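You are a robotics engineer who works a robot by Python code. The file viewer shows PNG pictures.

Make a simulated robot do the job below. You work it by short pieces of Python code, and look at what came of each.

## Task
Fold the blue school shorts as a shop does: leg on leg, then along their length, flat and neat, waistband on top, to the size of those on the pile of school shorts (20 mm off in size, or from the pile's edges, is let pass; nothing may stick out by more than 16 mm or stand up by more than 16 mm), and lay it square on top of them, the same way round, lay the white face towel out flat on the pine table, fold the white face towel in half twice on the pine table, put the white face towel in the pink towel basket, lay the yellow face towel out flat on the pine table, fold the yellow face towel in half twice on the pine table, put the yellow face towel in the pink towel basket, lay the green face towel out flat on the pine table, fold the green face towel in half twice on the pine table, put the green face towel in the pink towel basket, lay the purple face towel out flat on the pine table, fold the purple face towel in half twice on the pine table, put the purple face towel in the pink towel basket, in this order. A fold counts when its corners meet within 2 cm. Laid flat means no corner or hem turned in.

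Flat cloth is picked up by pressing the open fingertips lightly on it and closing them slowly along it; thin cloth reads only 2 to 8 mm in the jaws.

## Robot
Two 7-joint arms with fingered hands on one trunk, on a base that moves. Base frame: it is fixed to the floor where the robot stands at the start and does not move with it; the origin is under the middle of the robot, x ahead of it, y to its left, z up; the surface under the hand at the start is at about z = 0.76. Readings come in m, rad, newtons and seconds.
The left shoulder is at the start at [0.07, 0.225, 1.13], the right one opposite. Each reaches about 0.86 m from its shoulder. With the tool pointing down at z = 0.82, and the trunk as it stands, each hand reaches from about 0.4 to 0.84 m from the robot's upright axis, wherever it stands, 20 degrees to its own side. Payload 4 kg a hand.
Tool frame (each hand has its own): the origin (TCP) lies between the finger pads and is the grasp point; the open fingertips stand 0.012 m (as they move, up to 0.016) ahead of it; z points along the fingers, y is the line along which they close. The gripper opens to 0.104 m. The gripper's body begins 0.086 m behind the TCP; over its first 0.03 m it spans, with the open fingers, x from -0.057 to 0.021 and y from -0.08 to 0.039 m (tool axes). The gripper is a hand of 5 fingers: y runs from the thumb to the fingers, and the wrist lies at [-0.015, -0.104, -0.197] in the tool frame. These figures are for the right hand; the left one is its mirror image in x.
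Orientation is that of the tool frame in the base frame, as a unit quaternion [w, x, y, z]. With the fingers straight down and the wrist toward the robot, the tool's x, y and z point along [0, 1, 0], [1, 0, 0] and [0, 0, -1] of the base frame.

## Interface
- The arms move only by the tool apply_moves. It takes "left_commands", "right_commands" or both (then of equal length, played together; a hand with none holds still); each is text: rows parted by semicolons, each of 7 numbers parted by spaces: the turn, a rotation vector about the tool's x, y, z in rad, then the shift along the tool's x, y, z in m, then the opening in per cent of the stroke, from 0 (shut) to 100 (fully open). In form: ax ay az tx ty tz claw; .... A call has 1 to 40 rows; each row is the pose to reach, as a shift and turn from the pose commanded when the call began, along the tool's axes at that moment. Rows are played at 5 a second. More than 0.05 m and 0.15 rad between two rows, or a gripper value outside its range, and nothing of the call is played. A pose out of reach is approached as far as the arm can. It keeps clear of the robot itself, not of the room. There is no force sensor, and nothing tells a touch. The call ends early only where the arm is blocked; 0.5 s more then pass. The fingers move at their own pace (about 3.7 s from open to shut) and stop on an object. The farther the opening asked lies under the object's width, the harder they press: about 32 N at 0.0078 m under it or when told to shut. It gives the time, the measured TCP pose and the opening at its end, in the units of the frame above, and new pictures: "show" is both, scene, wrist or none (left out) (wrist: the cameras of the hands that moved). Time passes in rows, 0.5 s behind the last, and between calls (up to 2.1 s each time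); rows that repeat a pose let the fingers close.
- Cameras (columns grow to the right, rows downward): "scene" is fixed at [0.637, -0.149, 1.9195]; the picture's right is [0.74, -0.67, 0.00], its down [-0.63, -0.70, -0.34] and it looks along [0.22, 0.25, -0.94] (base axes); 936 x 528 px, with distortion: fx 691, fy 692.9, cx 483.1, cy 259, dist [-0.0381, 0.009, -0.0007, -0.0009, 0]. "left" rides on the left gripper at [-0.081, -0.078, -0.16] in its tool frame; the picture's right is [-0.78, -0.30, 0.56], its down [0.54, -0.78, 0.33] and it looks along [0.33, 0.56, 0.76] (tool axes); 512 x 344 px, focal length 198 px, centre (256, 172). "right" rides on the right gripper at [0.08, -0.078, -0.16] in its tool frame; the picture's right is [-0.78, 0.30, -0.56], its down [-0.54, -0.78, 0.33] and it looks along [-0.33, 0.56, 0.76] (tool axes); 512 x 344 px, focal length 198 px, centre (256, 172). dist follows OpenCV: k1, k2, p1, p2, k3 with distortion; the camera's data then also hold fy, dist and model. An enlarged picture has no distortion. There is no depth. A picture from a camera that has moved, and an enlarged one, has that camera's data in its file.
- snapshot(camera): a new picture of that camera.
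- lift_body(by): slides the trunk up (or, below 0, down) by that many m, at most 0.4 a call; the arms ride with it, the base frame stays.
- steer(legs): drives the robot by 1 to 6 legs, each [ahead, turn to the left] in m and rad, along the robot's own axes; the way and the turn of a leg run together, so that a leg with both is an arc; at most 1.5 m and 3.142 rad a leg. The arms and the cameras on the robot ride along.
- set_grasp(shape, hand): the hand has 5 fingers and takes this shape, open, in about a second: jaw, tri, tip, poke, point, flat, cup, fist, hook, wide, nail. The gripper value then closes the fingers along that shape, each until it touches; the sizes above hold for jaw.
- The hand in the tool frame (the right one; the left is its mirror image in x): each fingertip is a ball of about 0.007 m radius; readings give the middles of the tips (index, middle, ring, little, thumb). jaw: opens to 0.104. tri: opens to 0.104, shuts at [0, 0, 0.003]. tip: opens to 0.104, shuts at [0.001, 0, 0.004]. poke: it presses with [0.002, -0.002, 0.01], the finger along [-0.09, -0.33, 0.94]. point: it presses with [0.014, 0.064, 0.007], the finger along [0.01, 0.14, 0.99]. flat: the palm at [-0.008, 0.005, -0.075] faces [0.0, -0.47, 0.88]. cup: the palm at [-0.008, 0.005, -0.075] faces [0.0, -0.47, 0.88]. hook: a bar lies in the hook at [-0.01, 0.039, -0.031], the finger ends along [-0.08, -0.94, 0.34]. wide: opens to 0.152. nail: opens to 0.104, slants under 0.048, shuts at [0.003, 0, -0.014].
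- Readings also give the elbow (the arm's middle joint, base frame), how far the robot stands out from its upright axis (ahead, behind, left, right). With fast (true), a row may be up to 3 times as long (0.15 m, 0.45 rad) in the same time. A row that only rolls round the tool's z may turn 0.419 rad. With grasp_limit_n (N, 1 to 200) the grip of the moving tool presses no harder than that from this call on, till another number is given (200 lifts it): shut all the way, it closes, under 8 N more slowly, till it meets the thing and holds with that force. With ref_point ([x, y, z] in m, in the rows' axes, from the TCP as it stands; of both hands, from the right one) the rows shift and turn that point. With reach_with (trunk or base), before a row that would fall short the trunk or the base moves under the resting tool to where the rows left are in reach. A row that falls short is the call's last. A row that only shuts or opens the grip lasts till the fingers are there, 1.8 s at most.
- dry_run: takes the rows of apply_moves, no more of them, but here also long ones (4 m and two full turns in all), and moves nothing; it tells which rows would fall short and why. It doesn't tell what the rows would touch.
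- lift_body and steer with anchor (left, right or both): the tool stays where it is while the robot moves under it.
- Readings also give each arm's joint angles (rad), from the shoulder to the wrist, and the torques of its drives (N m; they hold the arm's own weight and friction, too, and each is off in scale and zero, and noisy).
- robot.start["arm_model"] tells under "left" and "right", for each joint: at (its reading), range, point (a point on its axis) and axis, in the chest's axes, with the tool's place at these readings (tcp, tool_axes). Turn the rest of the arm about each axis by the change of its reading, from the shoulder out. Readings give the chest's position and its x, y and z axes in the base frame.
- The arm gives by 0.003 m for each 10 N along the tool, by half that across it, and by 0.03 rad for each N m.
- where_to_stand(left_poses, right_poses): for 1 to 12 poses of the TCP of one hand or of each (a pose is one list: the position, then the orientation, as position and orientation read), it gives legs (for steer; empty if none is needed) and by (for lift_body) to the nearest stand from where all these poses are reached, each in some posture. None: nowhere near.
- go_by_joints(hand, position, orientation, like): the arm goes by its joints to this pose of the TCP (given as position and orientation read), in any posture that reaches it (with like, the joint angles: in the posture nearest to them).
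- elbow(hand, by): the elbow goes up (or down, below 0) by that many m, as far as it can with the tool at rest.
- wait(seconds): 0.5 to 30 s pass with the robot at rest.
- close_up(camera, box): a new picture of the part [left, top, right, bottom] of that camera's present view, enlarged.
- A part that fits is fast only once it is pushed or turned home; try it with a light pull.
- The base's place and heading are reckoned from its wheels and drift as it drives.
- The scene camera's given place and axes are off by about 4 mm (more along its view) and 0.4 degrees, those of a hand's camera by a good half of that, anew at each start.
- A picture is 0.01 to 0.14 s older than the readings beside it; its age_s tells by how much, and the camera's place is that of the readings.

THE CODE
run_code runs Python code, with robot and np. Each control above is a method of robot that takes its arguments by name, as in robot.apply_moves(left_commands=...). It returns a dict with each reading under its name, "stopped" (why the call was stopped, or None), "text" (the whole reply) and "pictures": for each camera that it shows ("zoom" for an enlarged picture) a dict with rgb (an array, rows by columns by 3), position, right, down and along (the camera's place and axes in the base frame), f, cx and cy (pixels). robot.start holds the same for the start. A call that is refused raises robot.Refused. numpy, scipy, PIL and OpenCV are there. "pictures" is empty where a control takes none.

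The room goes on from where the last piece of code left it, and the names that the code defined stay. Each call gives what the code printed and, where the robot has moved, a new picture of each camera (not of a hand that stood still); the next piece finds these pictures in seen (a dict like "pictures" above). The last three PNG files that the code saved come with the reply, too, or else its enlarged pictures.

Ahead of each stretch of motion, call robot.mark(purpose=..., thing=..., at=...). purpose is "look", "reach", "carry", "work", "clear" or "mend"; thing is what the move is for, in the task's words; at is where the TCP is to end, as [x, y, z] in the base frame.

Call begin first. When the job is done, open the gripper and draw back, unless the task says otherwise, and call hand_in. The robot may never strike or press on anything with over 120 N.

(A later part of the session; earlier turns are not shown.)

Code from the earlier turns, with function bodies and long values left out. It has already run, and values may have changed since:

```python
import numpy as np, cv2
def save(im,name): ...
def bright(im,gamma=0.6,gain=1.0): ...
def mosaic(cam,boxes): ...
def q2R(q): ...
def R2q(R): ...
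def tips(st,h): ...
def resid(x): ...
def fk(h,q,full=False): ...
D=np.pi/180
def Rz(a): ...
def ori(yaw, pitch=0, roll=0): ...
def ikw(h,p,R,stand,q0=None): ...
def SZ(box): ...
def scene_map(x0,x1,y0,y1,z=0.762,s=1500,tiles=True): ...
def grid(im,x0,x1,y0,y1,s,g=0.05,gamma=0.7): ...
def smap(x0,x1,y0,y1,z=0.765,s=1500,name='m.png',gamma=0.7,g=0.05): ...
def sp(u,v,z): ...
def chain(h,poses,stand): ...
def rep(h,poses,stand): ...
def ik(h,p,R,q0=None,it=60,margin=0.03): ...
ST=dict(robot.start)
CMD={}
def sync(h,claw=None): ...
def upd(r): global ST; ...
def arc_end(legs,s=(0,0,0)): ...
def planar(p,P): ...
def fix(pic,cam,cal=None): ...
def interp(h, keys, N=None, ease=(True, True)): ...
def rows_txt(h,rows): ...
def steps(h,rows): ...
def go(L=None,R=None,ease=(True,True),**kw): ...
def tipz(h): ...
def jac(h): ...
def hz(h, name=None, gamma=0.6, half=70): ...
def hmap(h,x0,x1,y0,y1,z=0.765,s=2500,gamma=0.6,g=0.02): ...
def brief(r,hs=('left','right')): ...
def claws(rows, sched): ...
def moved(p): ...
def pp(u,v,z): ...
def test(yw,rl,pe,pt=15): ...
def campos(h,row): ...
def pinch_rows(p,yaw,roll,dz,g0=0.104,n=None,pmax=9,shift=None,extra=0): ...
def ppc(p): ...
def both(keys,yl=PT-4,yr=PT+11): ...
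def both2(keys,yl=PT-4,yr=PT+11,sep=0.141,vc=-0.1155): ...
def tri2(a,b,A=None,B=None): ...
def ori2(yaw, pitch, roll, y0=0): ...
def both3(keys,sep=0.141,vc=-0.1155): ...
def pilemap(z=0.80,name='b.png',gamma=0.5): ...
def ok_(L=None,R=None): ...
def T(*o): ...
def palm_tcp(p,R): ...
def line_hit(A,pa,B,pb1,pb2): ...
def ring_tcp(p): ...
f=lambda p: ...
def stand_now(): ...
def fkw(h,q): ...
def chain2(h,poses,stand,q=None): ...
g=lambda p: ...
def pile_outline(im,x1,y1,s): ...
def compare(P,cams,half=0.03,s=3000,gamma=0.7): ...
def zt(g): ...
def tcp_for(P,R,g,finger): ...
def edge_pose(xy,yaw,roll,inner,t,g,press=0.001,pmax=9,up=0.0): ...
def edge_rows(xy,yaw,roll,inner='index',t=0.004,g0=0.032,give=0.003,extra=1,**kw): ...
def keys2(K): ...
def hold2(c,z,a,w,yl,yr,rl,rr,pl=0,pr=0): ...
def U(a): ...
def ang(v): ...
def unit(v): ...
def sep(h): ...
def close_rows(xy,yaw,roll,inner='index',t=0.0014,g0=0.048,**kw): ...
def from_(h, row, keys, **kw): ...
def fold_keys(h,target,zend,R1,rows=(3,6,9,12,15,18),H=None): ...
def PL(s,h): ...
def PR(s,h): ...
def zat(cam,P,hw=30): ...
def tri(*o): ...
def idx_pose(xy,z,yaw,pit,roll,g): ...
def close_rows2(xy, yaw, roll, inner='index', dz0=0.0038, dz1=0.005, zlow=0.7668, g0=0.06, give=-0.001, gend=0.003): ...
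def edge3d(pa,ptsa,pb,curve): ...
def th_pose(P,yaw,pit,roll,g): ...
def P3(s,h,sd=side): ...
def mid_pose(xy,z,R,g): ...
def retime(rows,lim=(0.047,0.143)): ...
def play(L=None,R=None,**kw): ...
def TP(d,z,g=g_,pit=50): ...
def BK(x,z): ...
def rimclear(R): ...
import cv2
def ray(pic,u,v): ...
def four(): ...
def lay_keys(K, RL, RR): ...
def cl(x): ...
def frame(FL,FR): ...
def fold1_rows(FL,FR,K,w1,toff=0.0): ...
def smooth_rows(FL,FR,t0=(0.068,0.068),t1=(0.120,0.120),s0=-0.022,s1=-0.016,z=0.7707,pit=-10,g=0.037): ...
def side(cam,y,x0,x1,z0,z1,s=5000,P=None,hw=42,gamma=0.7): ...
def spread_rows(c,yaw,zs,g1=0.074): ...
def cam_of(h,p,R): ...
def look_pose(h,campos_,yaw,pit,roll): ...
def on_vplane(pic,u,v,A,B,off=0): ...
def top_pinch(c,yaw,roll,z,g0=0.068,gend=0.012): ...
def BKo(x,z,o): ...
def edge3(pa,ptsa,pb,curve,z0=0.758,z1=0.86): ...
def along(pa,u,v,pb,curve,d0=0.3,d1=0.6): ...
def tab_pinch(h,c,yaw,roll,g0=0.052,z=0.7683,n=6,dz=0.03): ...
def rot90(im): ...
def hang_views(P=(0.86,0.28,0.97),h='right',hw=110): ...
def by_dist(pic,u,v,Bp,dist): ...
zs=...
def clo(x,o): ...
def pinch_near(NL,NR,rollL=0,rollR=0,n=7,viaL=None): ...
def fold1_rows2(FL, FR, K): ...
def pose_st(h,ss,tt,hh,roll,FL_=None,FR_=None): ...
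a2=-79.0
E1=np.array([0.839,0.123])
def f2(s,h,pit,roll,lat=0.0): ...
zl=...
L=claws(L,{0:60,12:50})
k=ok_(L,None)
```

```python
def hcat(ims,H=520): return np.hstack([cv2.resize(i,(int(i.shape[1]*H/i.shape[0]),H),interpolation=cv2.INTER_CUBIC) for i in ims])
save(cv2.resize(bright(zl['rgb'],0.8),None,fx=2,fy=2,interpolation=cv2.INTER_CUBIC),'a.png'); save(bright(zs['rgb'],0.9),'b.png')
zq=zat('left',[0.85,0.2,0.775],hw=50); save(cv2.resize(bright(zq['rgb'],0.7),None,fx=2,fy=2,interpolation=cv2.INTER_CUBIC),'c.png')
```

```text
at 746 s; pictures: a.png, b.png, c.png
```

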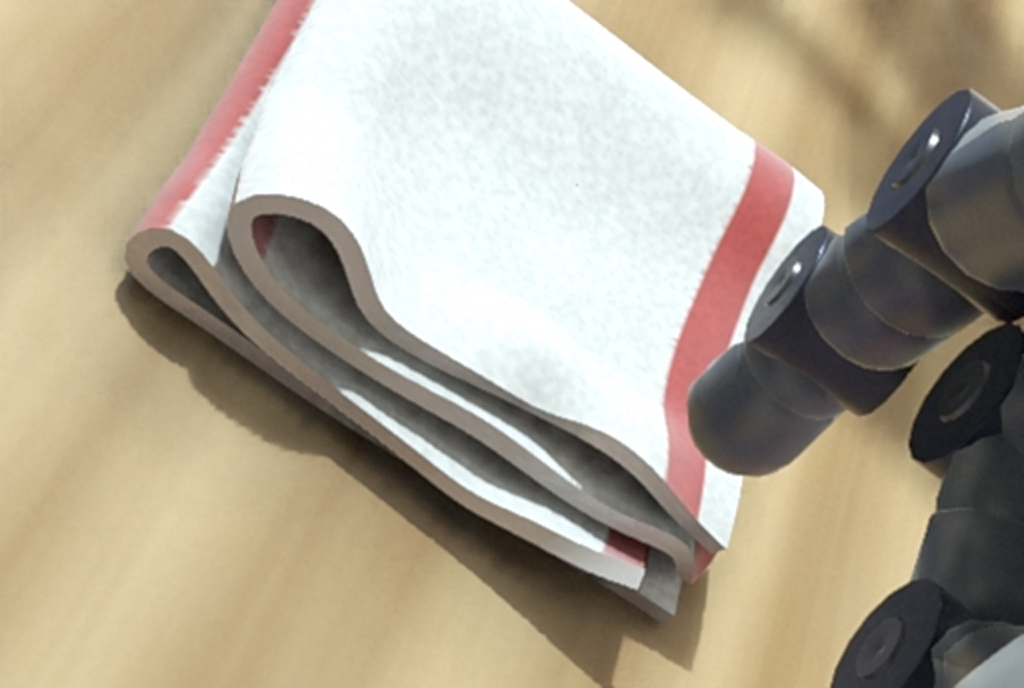

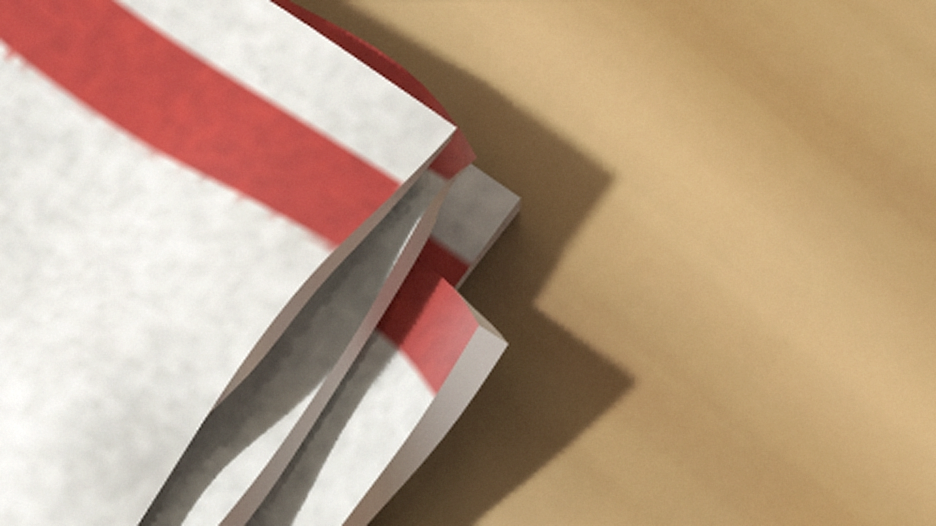

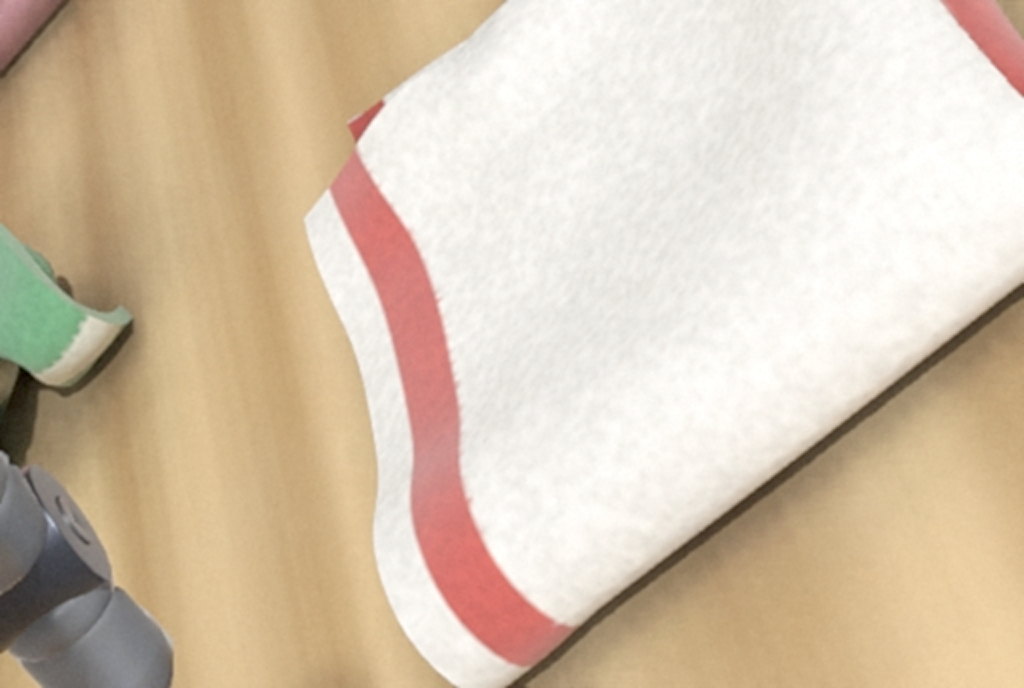

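```python
def corners(pa,A,pb,B,sa=1,sb=1):
    P=[];R_=[]
    for a_,b_ in zip(A,B):
        p,r_=tri((pa,a_[0]/sa,a_[1]/sa),(pb,b_[0]/sb,b_[1]/sb)); P.append(p); R_.append(r_)
    P=np.array(P); print(P.round(4),np.round(R_,4)); report(P); return P
def report(P):
    P=np.array(P); n=len(P)
    print({'%d%d'%(i+1,j+1):(round(float(np.linalg.norm((P[i]-P[j])[:2]))*1000,1),round(float(np.linalg.norm(P[i]-P[j]))*1000,1)) for i in range(n) for j in range(i+1,n)})
P=corners(zs,[(521,198),(507,343),(474,160),(456,127)],zl,[(678,606),(640,588),(695,580),(727,548)],1,2)
```

```text
[[0.8946 0.135  0.7648]
 [0.8797 0.1201 0.7758]
 [0.8935 0.1411 0.7681]
 [0.8918 0.1424 0.7801]] [0.0017 0.0011 0.0011 0.0012]
{'12': (21.0, 23.7), '13': (6.2, 7.0), '14': (7.9, 17.2), '23': (25.1, 26.2), '24': (25.3, 25.7), '34': (2.1, 12.1)}
at 746 s; pictures: none, as the robot has not moved
```

```python
zs=zat('scene',[0.825,0.125,0.777],hw=45); save(bright(zs['rgb'],0.9),'a.png')
```

```text
at 746 s; pictures: a.png
```

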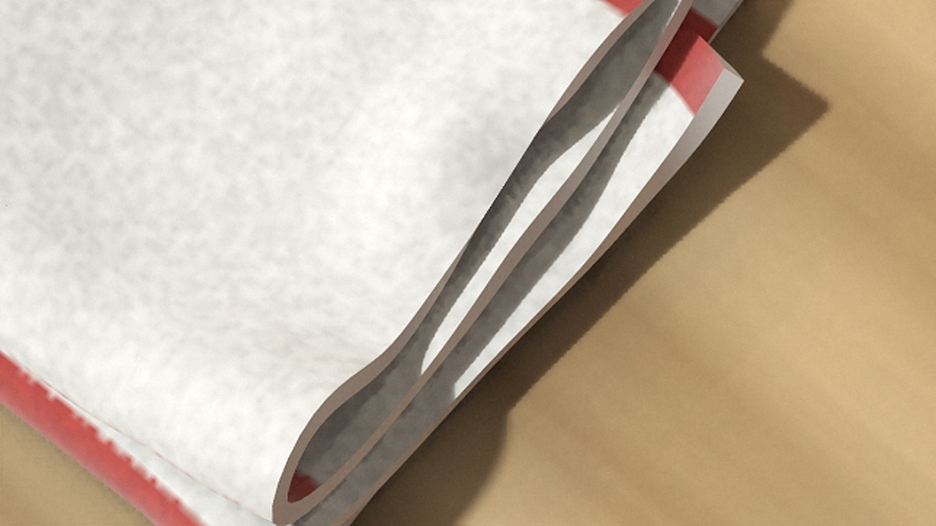

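```python
smap(0.70,0.94,0.06,0.30,z=0.775,s=3500,name='a.png',g=0.02)
zr=zat('right',(0.84,0.13,0.775),hw=70); save(cv2.resize(bright(zr['rgb'],0.7),None,fx=2,fy=2,interpolation=cv2.INTER_CUBIC),'b.png')
sc=robot.snapshot(camera='scene')['pictures']['scene']; save(sc['rgb'],'c.png')
```

```text
map: x=0.940-row/3500  y=0.300-col/3500
at 746 s; pictures: a.png, b.png, c.png
```

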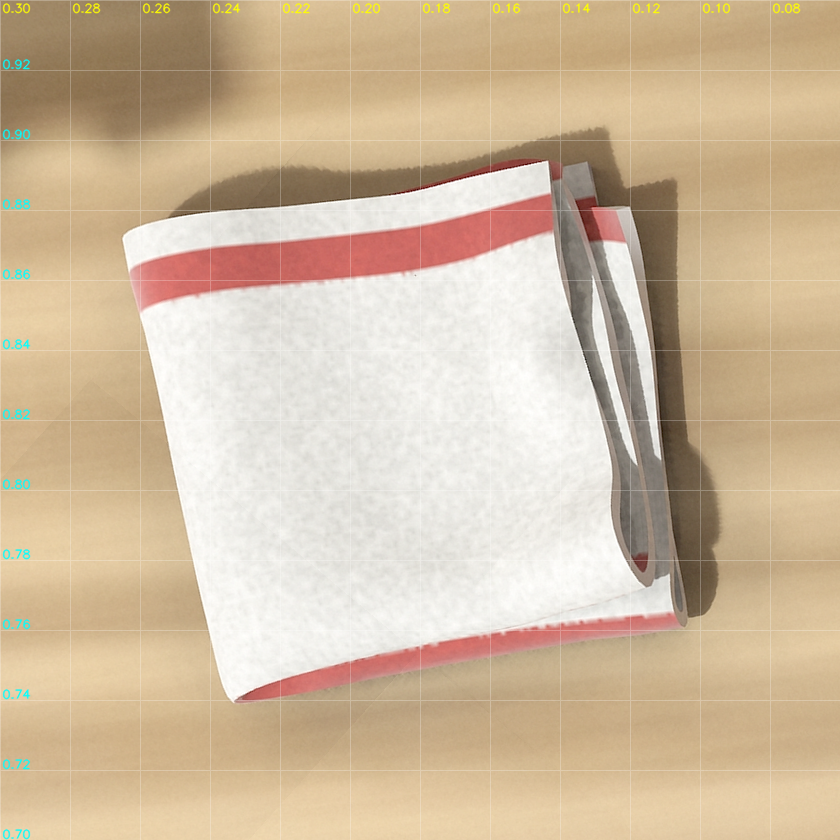

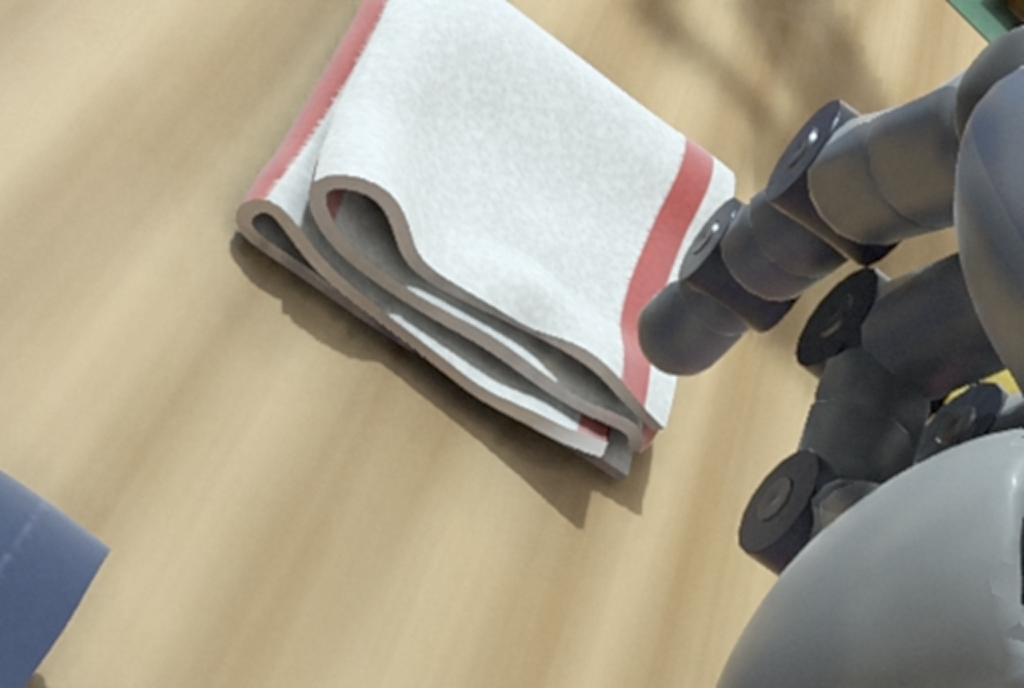

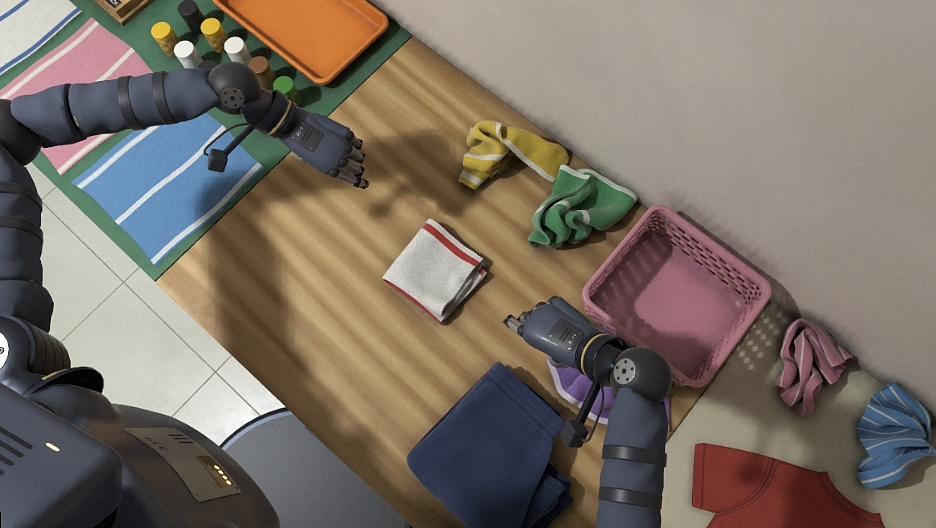

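```python
zs=zat('scene',(0.83,0.125,0.778),hw=50); zr=zat('right',(0.83,0.125,0.778),hw=42)
save(bright(zs['rgb'],0.9),'a.png'); save(cv2.resize(bright(zr['rgb'],0.8),None,fx=2,fy=2,interpolation=cv2.INTER_CUBIC),'b.png')
print(zs['rgb'].shape,zr['rgb'].shape, zs['position'], zr['position'])
```

```text
(526, 936, 3) (344, 512, 3) [ 0.6315 -0.1552  1.9164] [ 0.7627 -0.1637  1.0552]
at 746 s; pictures: a.png, b.png
```

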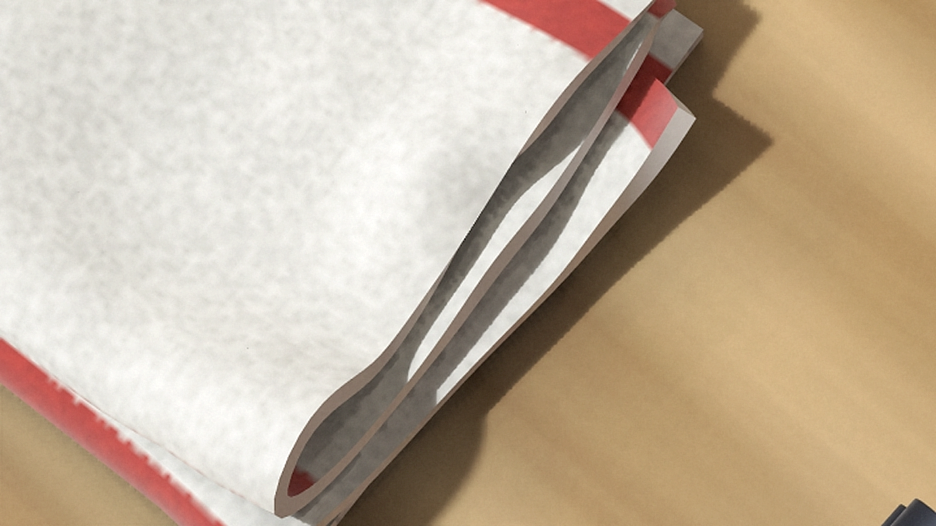

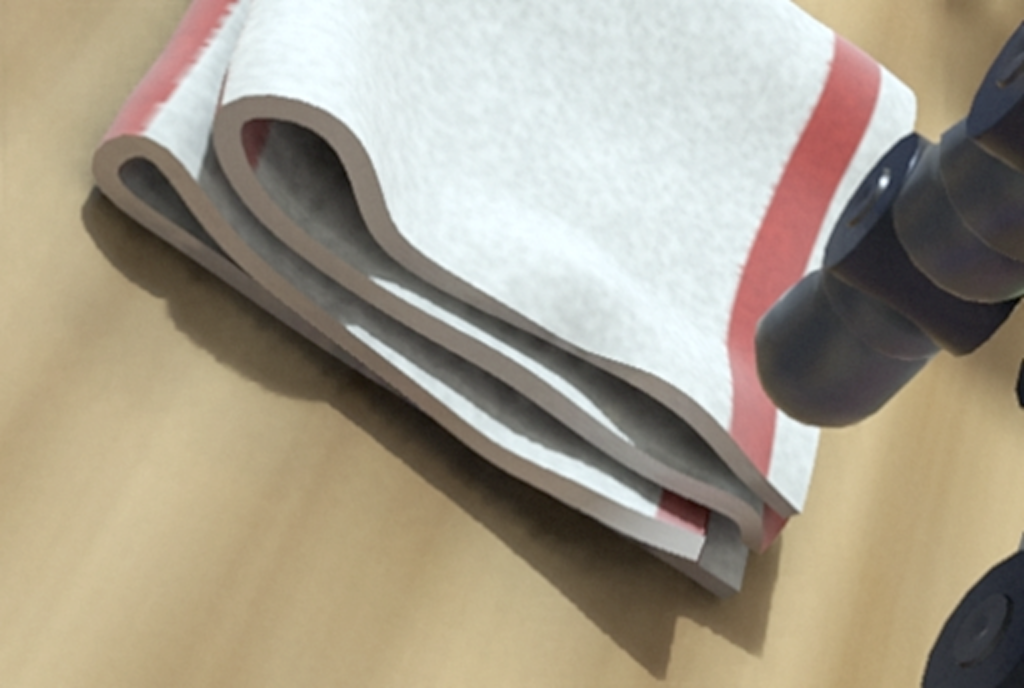

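```python
c4=np.array([(350,150),(375,210),(400,252),(450,292),(520,325),(590,362),(660,390),(710,430),(760,482),(795,512)])/2
c3=np.array([(232,160),(280,225),(340,272),(420,325),(500,368),(570,420),(630,462),(700,492),(745,515)])/2
c2=np.array([(190,195),(235,250),(310,312),(400,380),(490,452),(570,492),(640,525),(700,548)])/2
print(edge3(zs,[(345,385),(385,355),(420,308),(450,258),(485,205),(520,155),(570,88),(620,35)],zr,c4))
print(edge3(zs,[(330,470),(370,425),(410,385),(450,330),(500,260),(550,200),(590,135),(630,70)],zr,c3))
print(edge3(zs,[(440,410),(500,345),(560,275),(610,215),(655,160),(685,118)],zr,c2))
print(ST['left_fingertips'],CMD['left'][2])
```

```text
[[0.797  0.1233 0.7815]
 [0.8067 0.1235 0.7785]
 [0.8176 0.1262 0.7775]
 [0.8279 0.1293 0.779 ]
 [0.8394 0.1324 0.78  ]
 [0.8501 0.1346 0.783 ]
 [0.8657 0.1382 0.783 ]
 [0.8802 0.1404 0.7805]]
[[0.7855 0.115  0.773 ]
 [0.7968 0.1169 0.7715]
 [0.8072 0.1173 0.773 ]
 [0.8196 0.1202 0.7735]
 [0.8353 0.1239 0.7745]
 [0.8501 0.1265 0.774 ]
 [0.8644 0.1313 0.773 ]
 [0.8782 0.1353 0.775 ]]
[[0.8091 0.1114 0.767 ]
 [0.8258 0.1134 0.7665]
 [0.8432 0.1161 0.7665]
 [0.8572 0.1177 0.7705]
 [0.8697 0.1188 0.7755]
 [0.879  0.1209 0.777 ]]
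[[-0.0006, 0.0331, 0.0036], [0.0088, -0.0042, -0.0479], [0.025, -0.0067, -0.0549], [0.0357, -0.0082, -0.0618], [0.0002, -0.0345, 0.003]] 50
at 746 s; pictures: none, as the robot has not moved
```

```python
a2=-79
Ee=np.array([0.826,0.1215])     # end of layer 3
xy=Ee-0.056*U(a2)
C=close_rows2(xy,a2,3,inner='thumb',dz0=0.003,dz1=0.004,zlow=0.7782,g0=0.05)
p0,R0_,_=C[0]
A=interp('left',[(4,p0+np.r_[-0.05*U(a2),0.07],ori(a2,3,6),48),(7,p0+[0,0,0.018],R0_,48),(10,p0,R0_,48)])
pe=C[-1][0]; print(p0,pe)
B=from_('left',C[-1],[(5,pe+np.r_[-0.012*U(a2),0.035],ori(a2,0,4),0)])
rows=A+C[1:]+B
print(ok_(L=rows))
robot.mark(purpose='mend',thing='white face towel',at=[float(v) for v in rows[-1][0]])
r=play(L=rows); print(sep('left')); tipz('left')
zr=zat('right',(0.83,0.14,0.79),hw=60); save(cv2.resize(bright(zr['rgb'],0.8),None,fx=2,fy=2,interpolation=cv2.INTER_CUBIC),'b.png')
```

```text
[0.8216 0.1435 0.7827] [0.8171 0.1669 0.7853]
ok
t 751.2 stopped: None chest z 1.129 
   left [0.8145 0.1786 0.8199] err [-0.3 -0.1 -0.4] rot 0.005 gap 0.0000 q [ 1.49  0.46 -1.8   1.49  1.88 -0.73 -0.72]
0.020119890655766498
   left tips [[0.8157, 0.1702, 0.8149], [0.8197, 0.1826, 0.8783], [0.8332, 0.1879, 0.8856], [0.8125, 0.1899, 0.817]]
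at 751 s; pictures: scene, left, b.png
```

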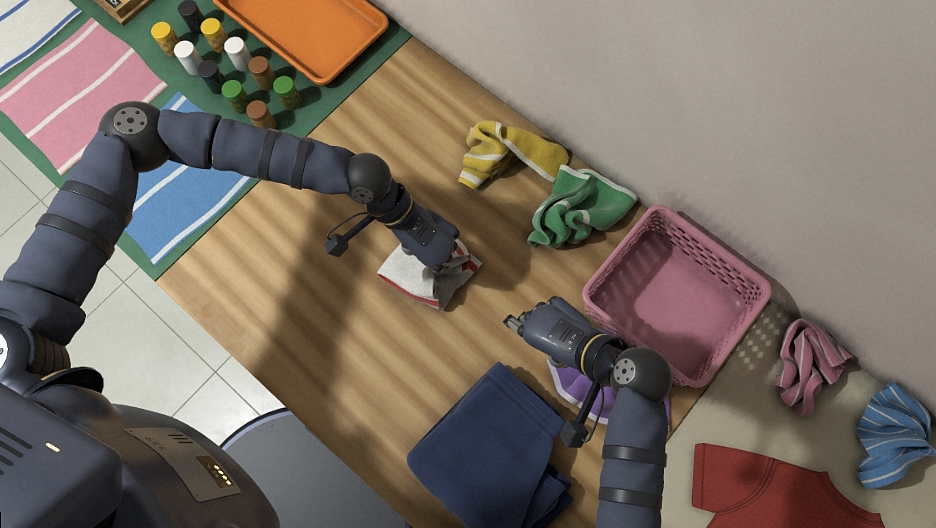

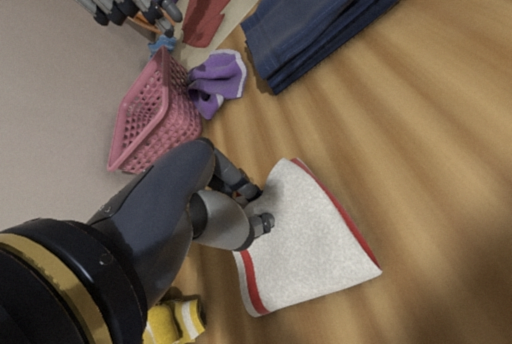

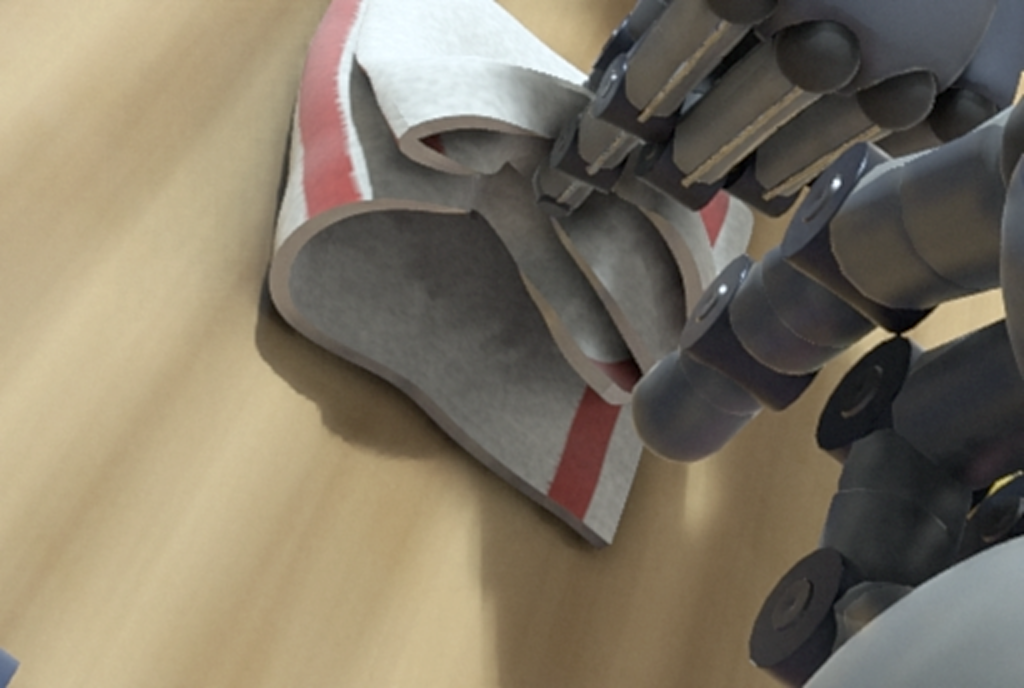

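```python
zr=zat('right',(0.82,0.16,0.805),hw=36); save(cv2.resize(bright(zr['rgb'],0.6),None,fx=2,fy=2,interpolation=cv2.INTER_CUBIC),'b.png')
zs=zat('scene',(0.82,0.16,0.79),hw=78); save(bright(zs['rgb'],0.8),'a.png')
save(cv2.resize(hz('left'),None,fx=2,fy=2,interpolation=cv2.INTER_CUBIC),'c.png')
```

```text
at 751 s; pictures: b.png, a.png, c.png
```

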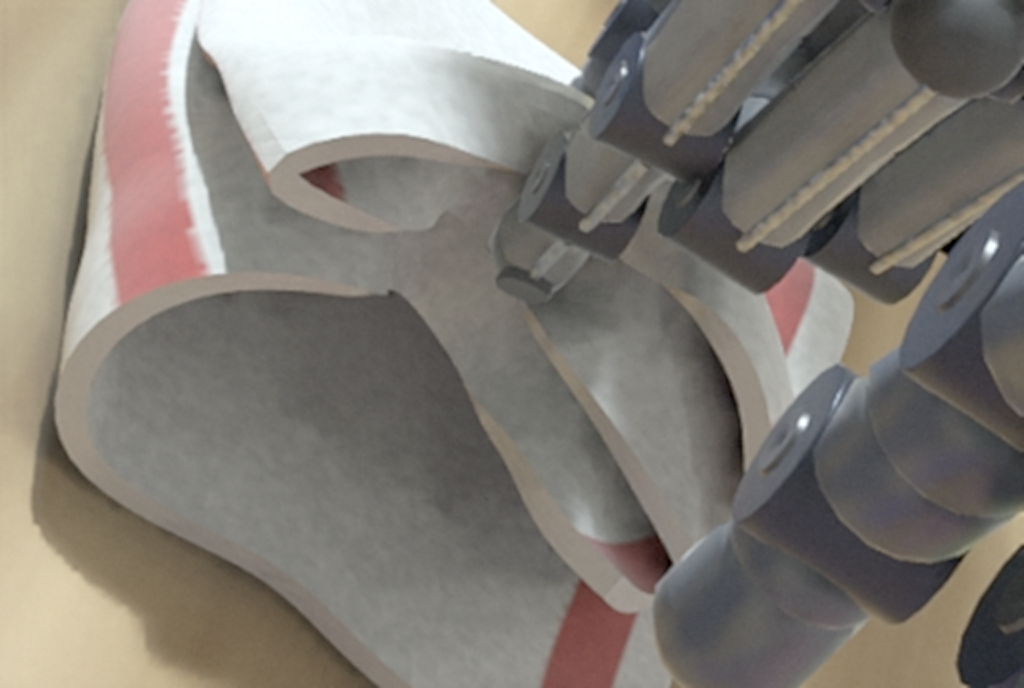

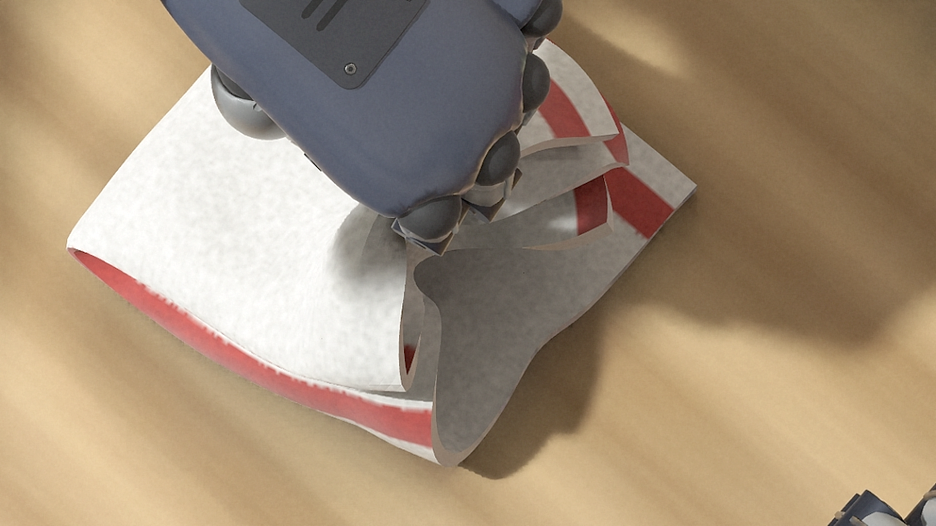

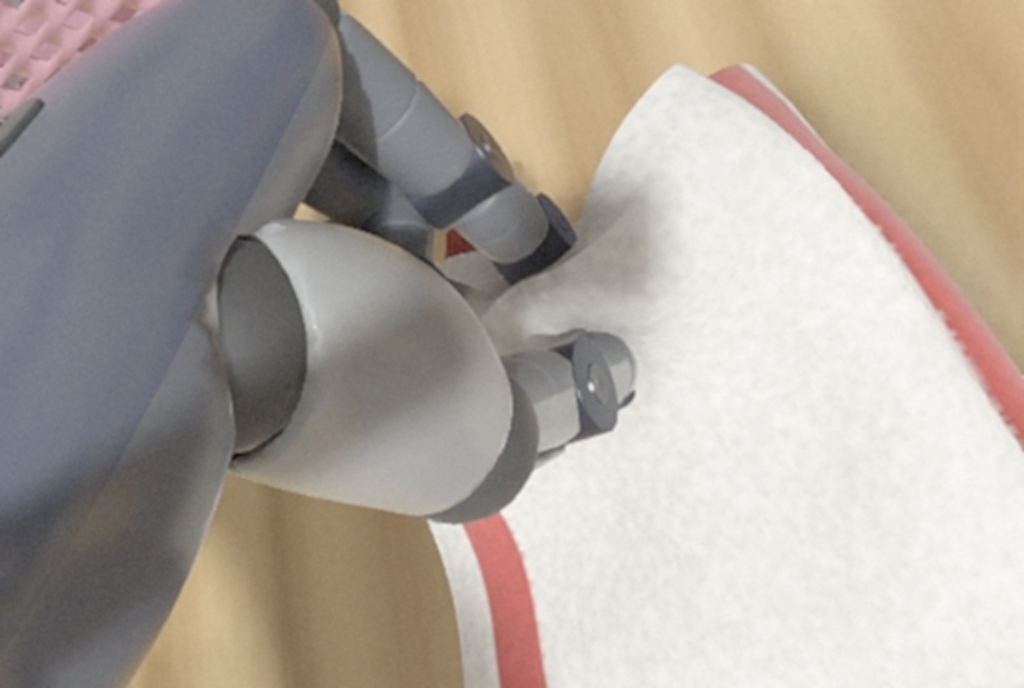

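```python
p,R_,_=CMD['left']
rows=[(p+[0,0,0.002*i],R_,14) for i in range(1,5)]
r=play(L=rows); print(sep('left')); tipz('left')
zr=zat('right',(0.82,0.15,0.795),hw=50); save(cv2.resize(bright(zr['rgb'],0.7),None,fx=2,fy=2,interpolation=cv2.INTER_CUBIC),'b.png')
```

```text
t 752.7 stopped: None chest z 1.1291 
   left [0.8144 0.1777 0.8284] err [-0.4 -1.   0.1] rot 0.005 gap 0.0177 q [ 1.5   0.46 -1.79  1.5   1.88 -0.74 -0.7 ]
0.02150790552331863
   left tips [[0.8158, 0.1663, 0.8264], [0.819, 0.1816, 0.8777], [0.8332, 0.1883, 0.8871], [0.8113, 0.1873, 0.8269]]
at 753 s; pictures: scene, left, b.png
```

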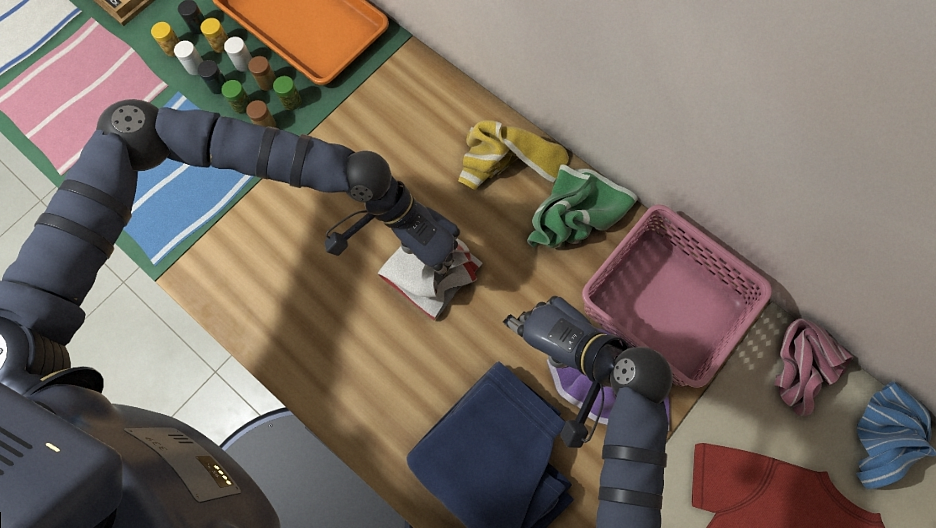

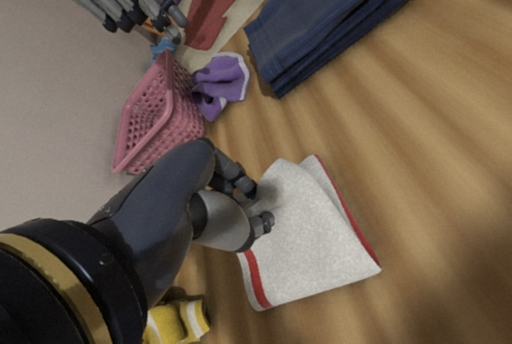

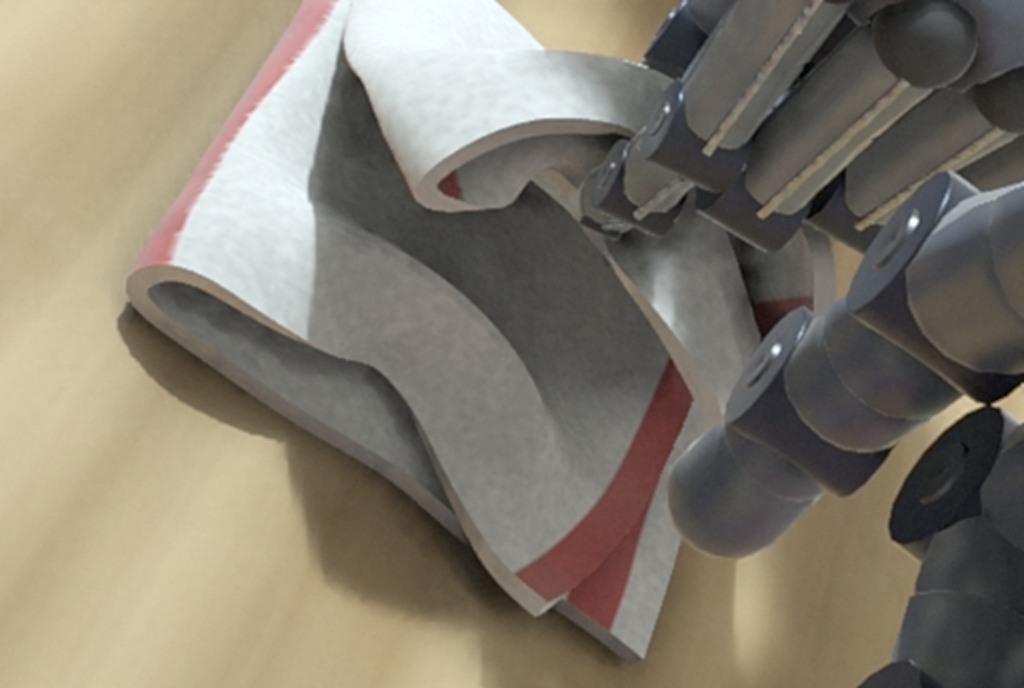

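```python
Hg=np.array([0.8015,0.2435])
def hp(th,rad,pit,roll,lat=0.0): return (np.r_[Hg+rad*np.cos(th*D)*U(a2)+lat*U(a2+90),0.770+rad*np.sin(th*D)],ori(a2,pit,roll),0)
print(CMD['left'][0],hp(42,0.088,0,4)[0])
p,R_,_=CMD['left']
rows=interp('left',[(2,p,R_,0),(6,*hp(70,0.085,4,4)),(10,*hp(100,0.083,14,4)),(14,*hp(128,0.082,26,4))])
rows=claws(rows,{0:0})
print(ok_(L=rows))
robot.mark(purpose='mend',thing='white face towel',at=[float(v) for v in rows[-1][0]])
r=play(L=rows); print(sep('left')); tipz('left')
zr=zat('right',(0.82,0.17,0.785),hw=62); save(cv2.resize(bright(zr['rgb'],0.7),None,fx=2,fy=2,interpolation=cv2.INTER_CUBIC),'b.png')
smap(0.70,0.94,0.08,0.32,z=0.768,s=3500,name='a.png',g=0.02)
```

```text
[0.8148 0.1787 0.8283] [0.814  0.1793 0.8289]
ok
t 757.7 stopped: None chest z 1.1297 
   left [0.7913 0.2935 0.8344] err [-0.6  0.4 -0.2] rot 0.004 gap 0.0063 q [ 1.13  0.86 -1.4   1.47  2.41 -0.87 -1.5 ]
0.01819038207405221
   left tips [[0.7917, 0.2822, 0.835], [0.7919, 0.321, 0.8861], [0.8056, 0.3294, 0.8939], [0.7895, 0.2994, 0.8295]]
map: x=0.940-row/3500  y=0.320-col/3500
at 758 s; pictures: scene, left, b.png, a.png
```

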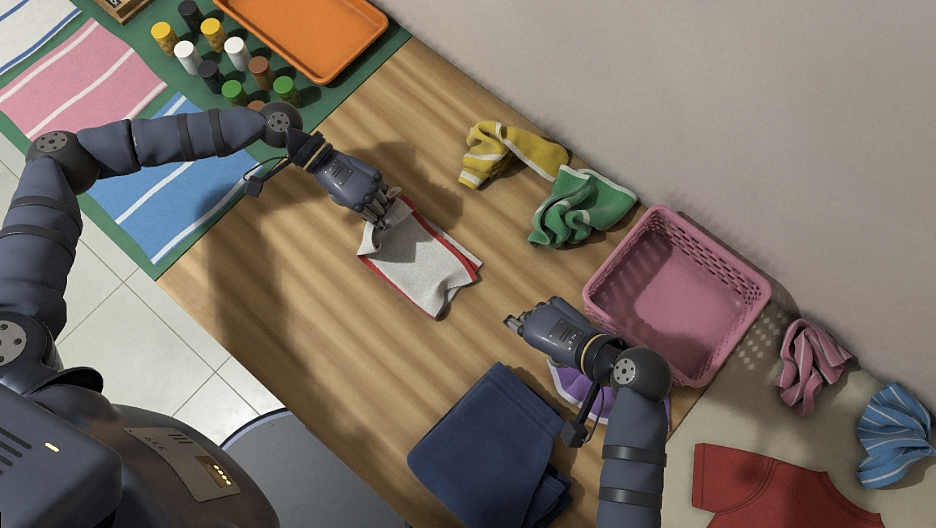

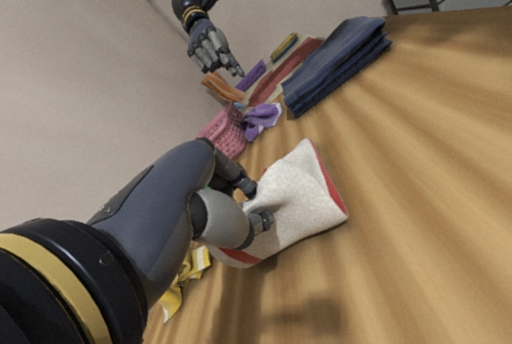

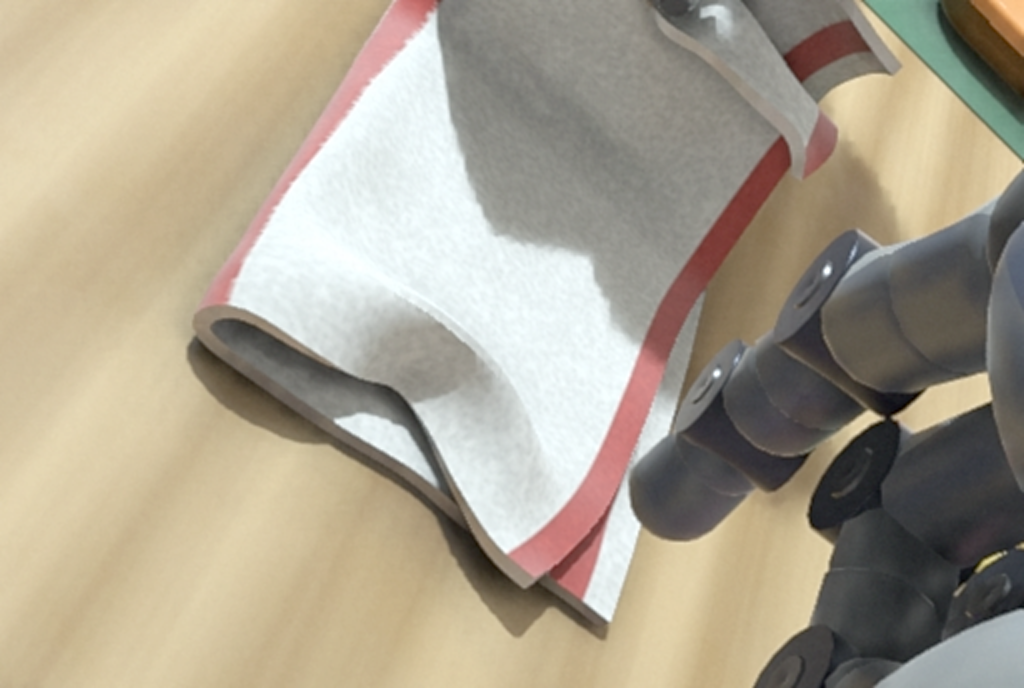

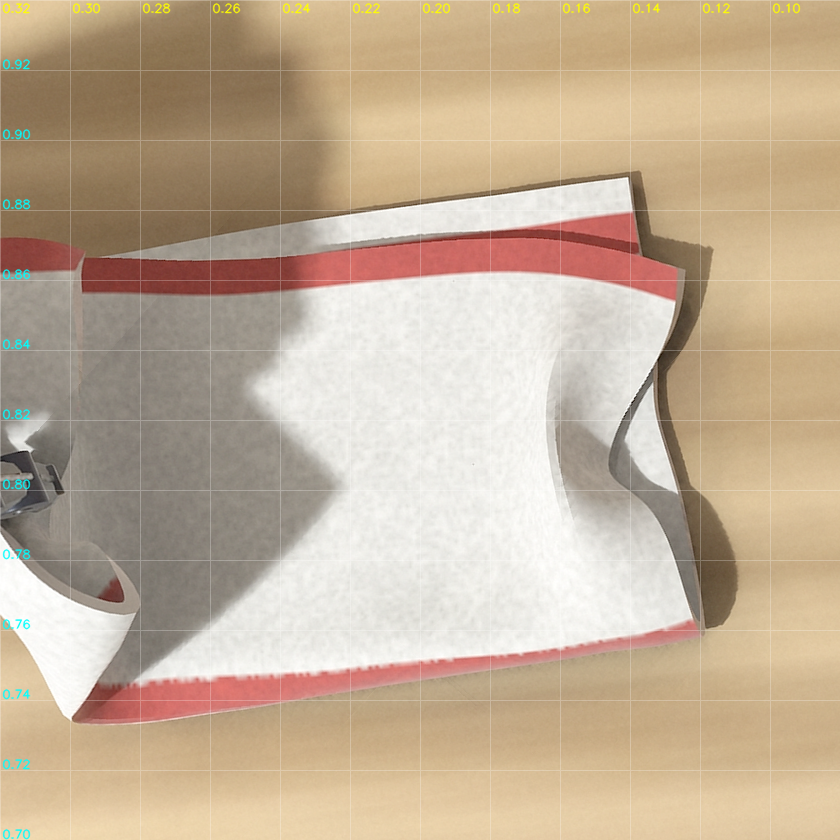

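```python
zs=zat('scene',(0.84,0.14,0.772),hw=45); zr=zat('right',(0.835,0.135,0.772),hw=40)
save(bright(zs['rgb'],0.9),'a.png'); save(cv2.resize(bright(zr['rgb'],0.8),None,fx=2,fy=2,interpolation=cv2.INTER_CUBIC),'b.png')
```

```text
at 758 s; pictures: a.png, b.png
```

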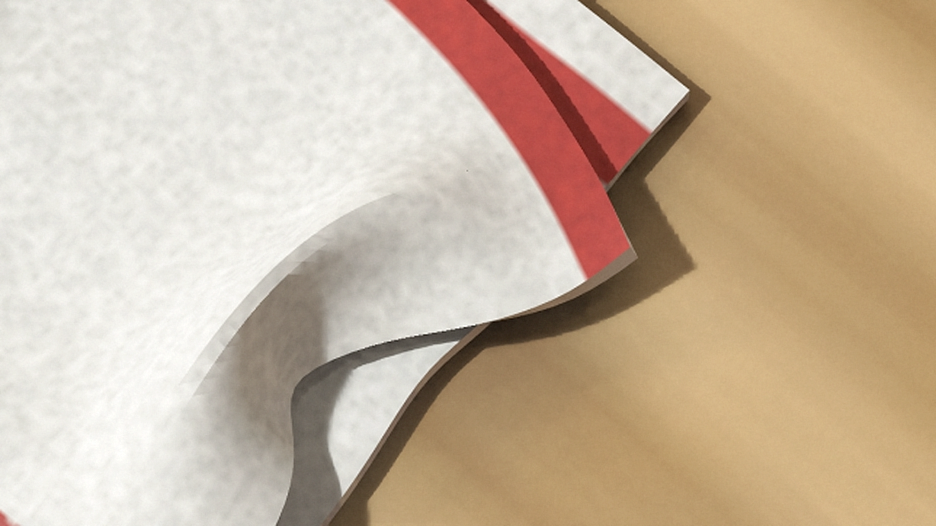

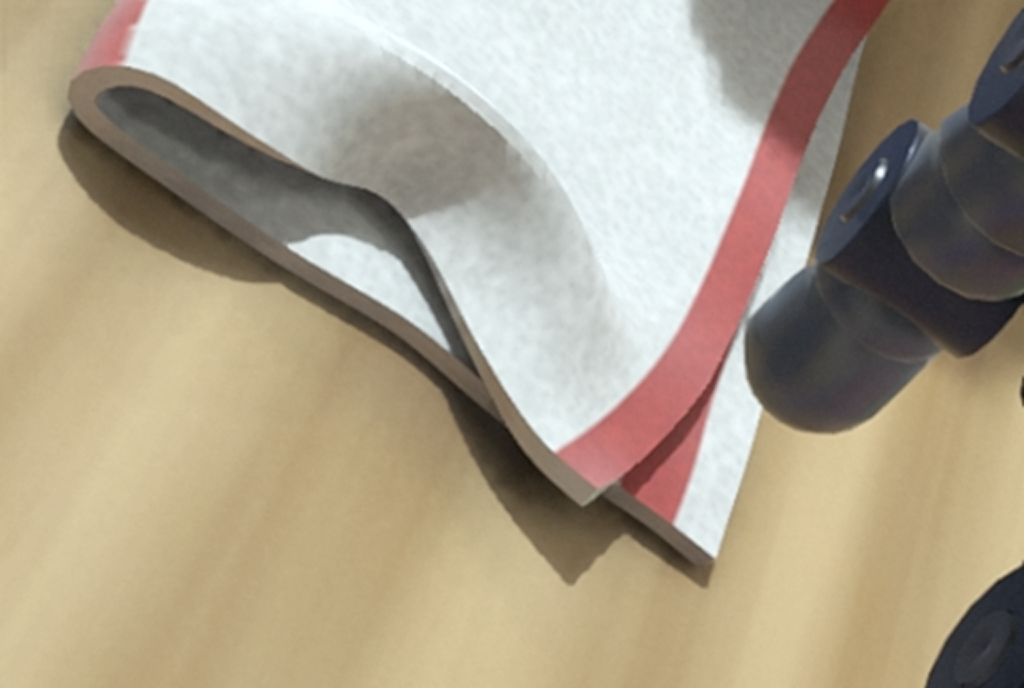

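```python
print(tri((zs,631,248),(zr,597/2,489/2)), tri((zs,689,91),(zr,716/2,555/2)))
c2=np.array([(300,165),(370,190),(405,218),(440,275),(470,340),(510,400),(555,452),(597,489)])/2
print(edge3(zs,[(293,395),(320,365),(380,341),(440,329),(500,318),(550,300),(587,279)],zr,c2))
```

```text
(array([0.8613, 0.1255, 0.7711]), np.float64(0.0013633219477821922)) (array([0.8892, 0.142 , 0.7624]), np.float64(0.0013366247038847086))
[[0.8041 0.1448 0.768 ]
 [0.8112 0.1462 0.766 ]
 [0.8217 0.143  0.7645]
 [0.8307 0.138  0.764 ]
 [0.8389 0.1319 0.767 ]
 [0.8469 0.1281 0.769 ]
 [0.8538 0.1265 0.77  ]]
at 758 s; pictures: none, as the robot has not moved
```

```python
xy=np.array([0.852,0.157]); yw=82
C=close_rows2(xy,yw,-2,inner='index',dz0=0.0022,dz1=0.003,zlow=0.7733,g0=0.030)
p0,R0_,_=C[0]; c0=0.030/0.104*100
A=interp('right',[(5,p0+np.r_[-0.04*U(yw),0.065],ori(88,5,-2),c0),(8,p0+[0,0,0.016],R0_,c0),(11,p0,R0_,c0)])
pe=C[-1][0]; print(p0,pe)
C=C+[C[-1]]
B=from_('right',C[-1],[(4,pe+[0.004,0.002,0.018],ori(86,4,-2),0),(9,pe+[0.021,0.013,0.020],ori(98,4,-2),0)])
rows=A+C[1:]+B
print(ok_(R=rows))
robot.mark(purpose='mend',thing='white face towel',at=[float(v) for v in rows[-1][0]])
r=play(R=rows); print(sep('right')); tipz('right')
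save(cv2.resize(hz('right',half=85),None,fx=2,fy=2,interpolation=cv2.INTER_CUBIC),'b.png')
smap(0.70,0.94,0.08,0.32,z=0.768,s=3500,name='a.png',g=0.02)
```

```text
[0.8486 0.1336 0.7778] [0.8506 0.1475 0.7799]
ok
t 764.1 stopped: None chest z 1.1291 
   right [0.8706 0.1606 0.7998] err [-1.   0.1 -0.1] rot 0.006 gap 0.0000 q [ 1.27  0.41 -1.49  1.16  1.93 -0.95 -1.04]
0.01048713497576912
   right tips [[0.8682, 0.1571, 0.7975], [0.8784, 0.1559, 0.8578], [0.8947, 0.1553, 0.8656], [0.8774, 0.1618, 0.7993]]
map: x=0.940-row/3500  y=0.320-col/3500
at 767 s; pictures: scene, right, b.png, a.png
```

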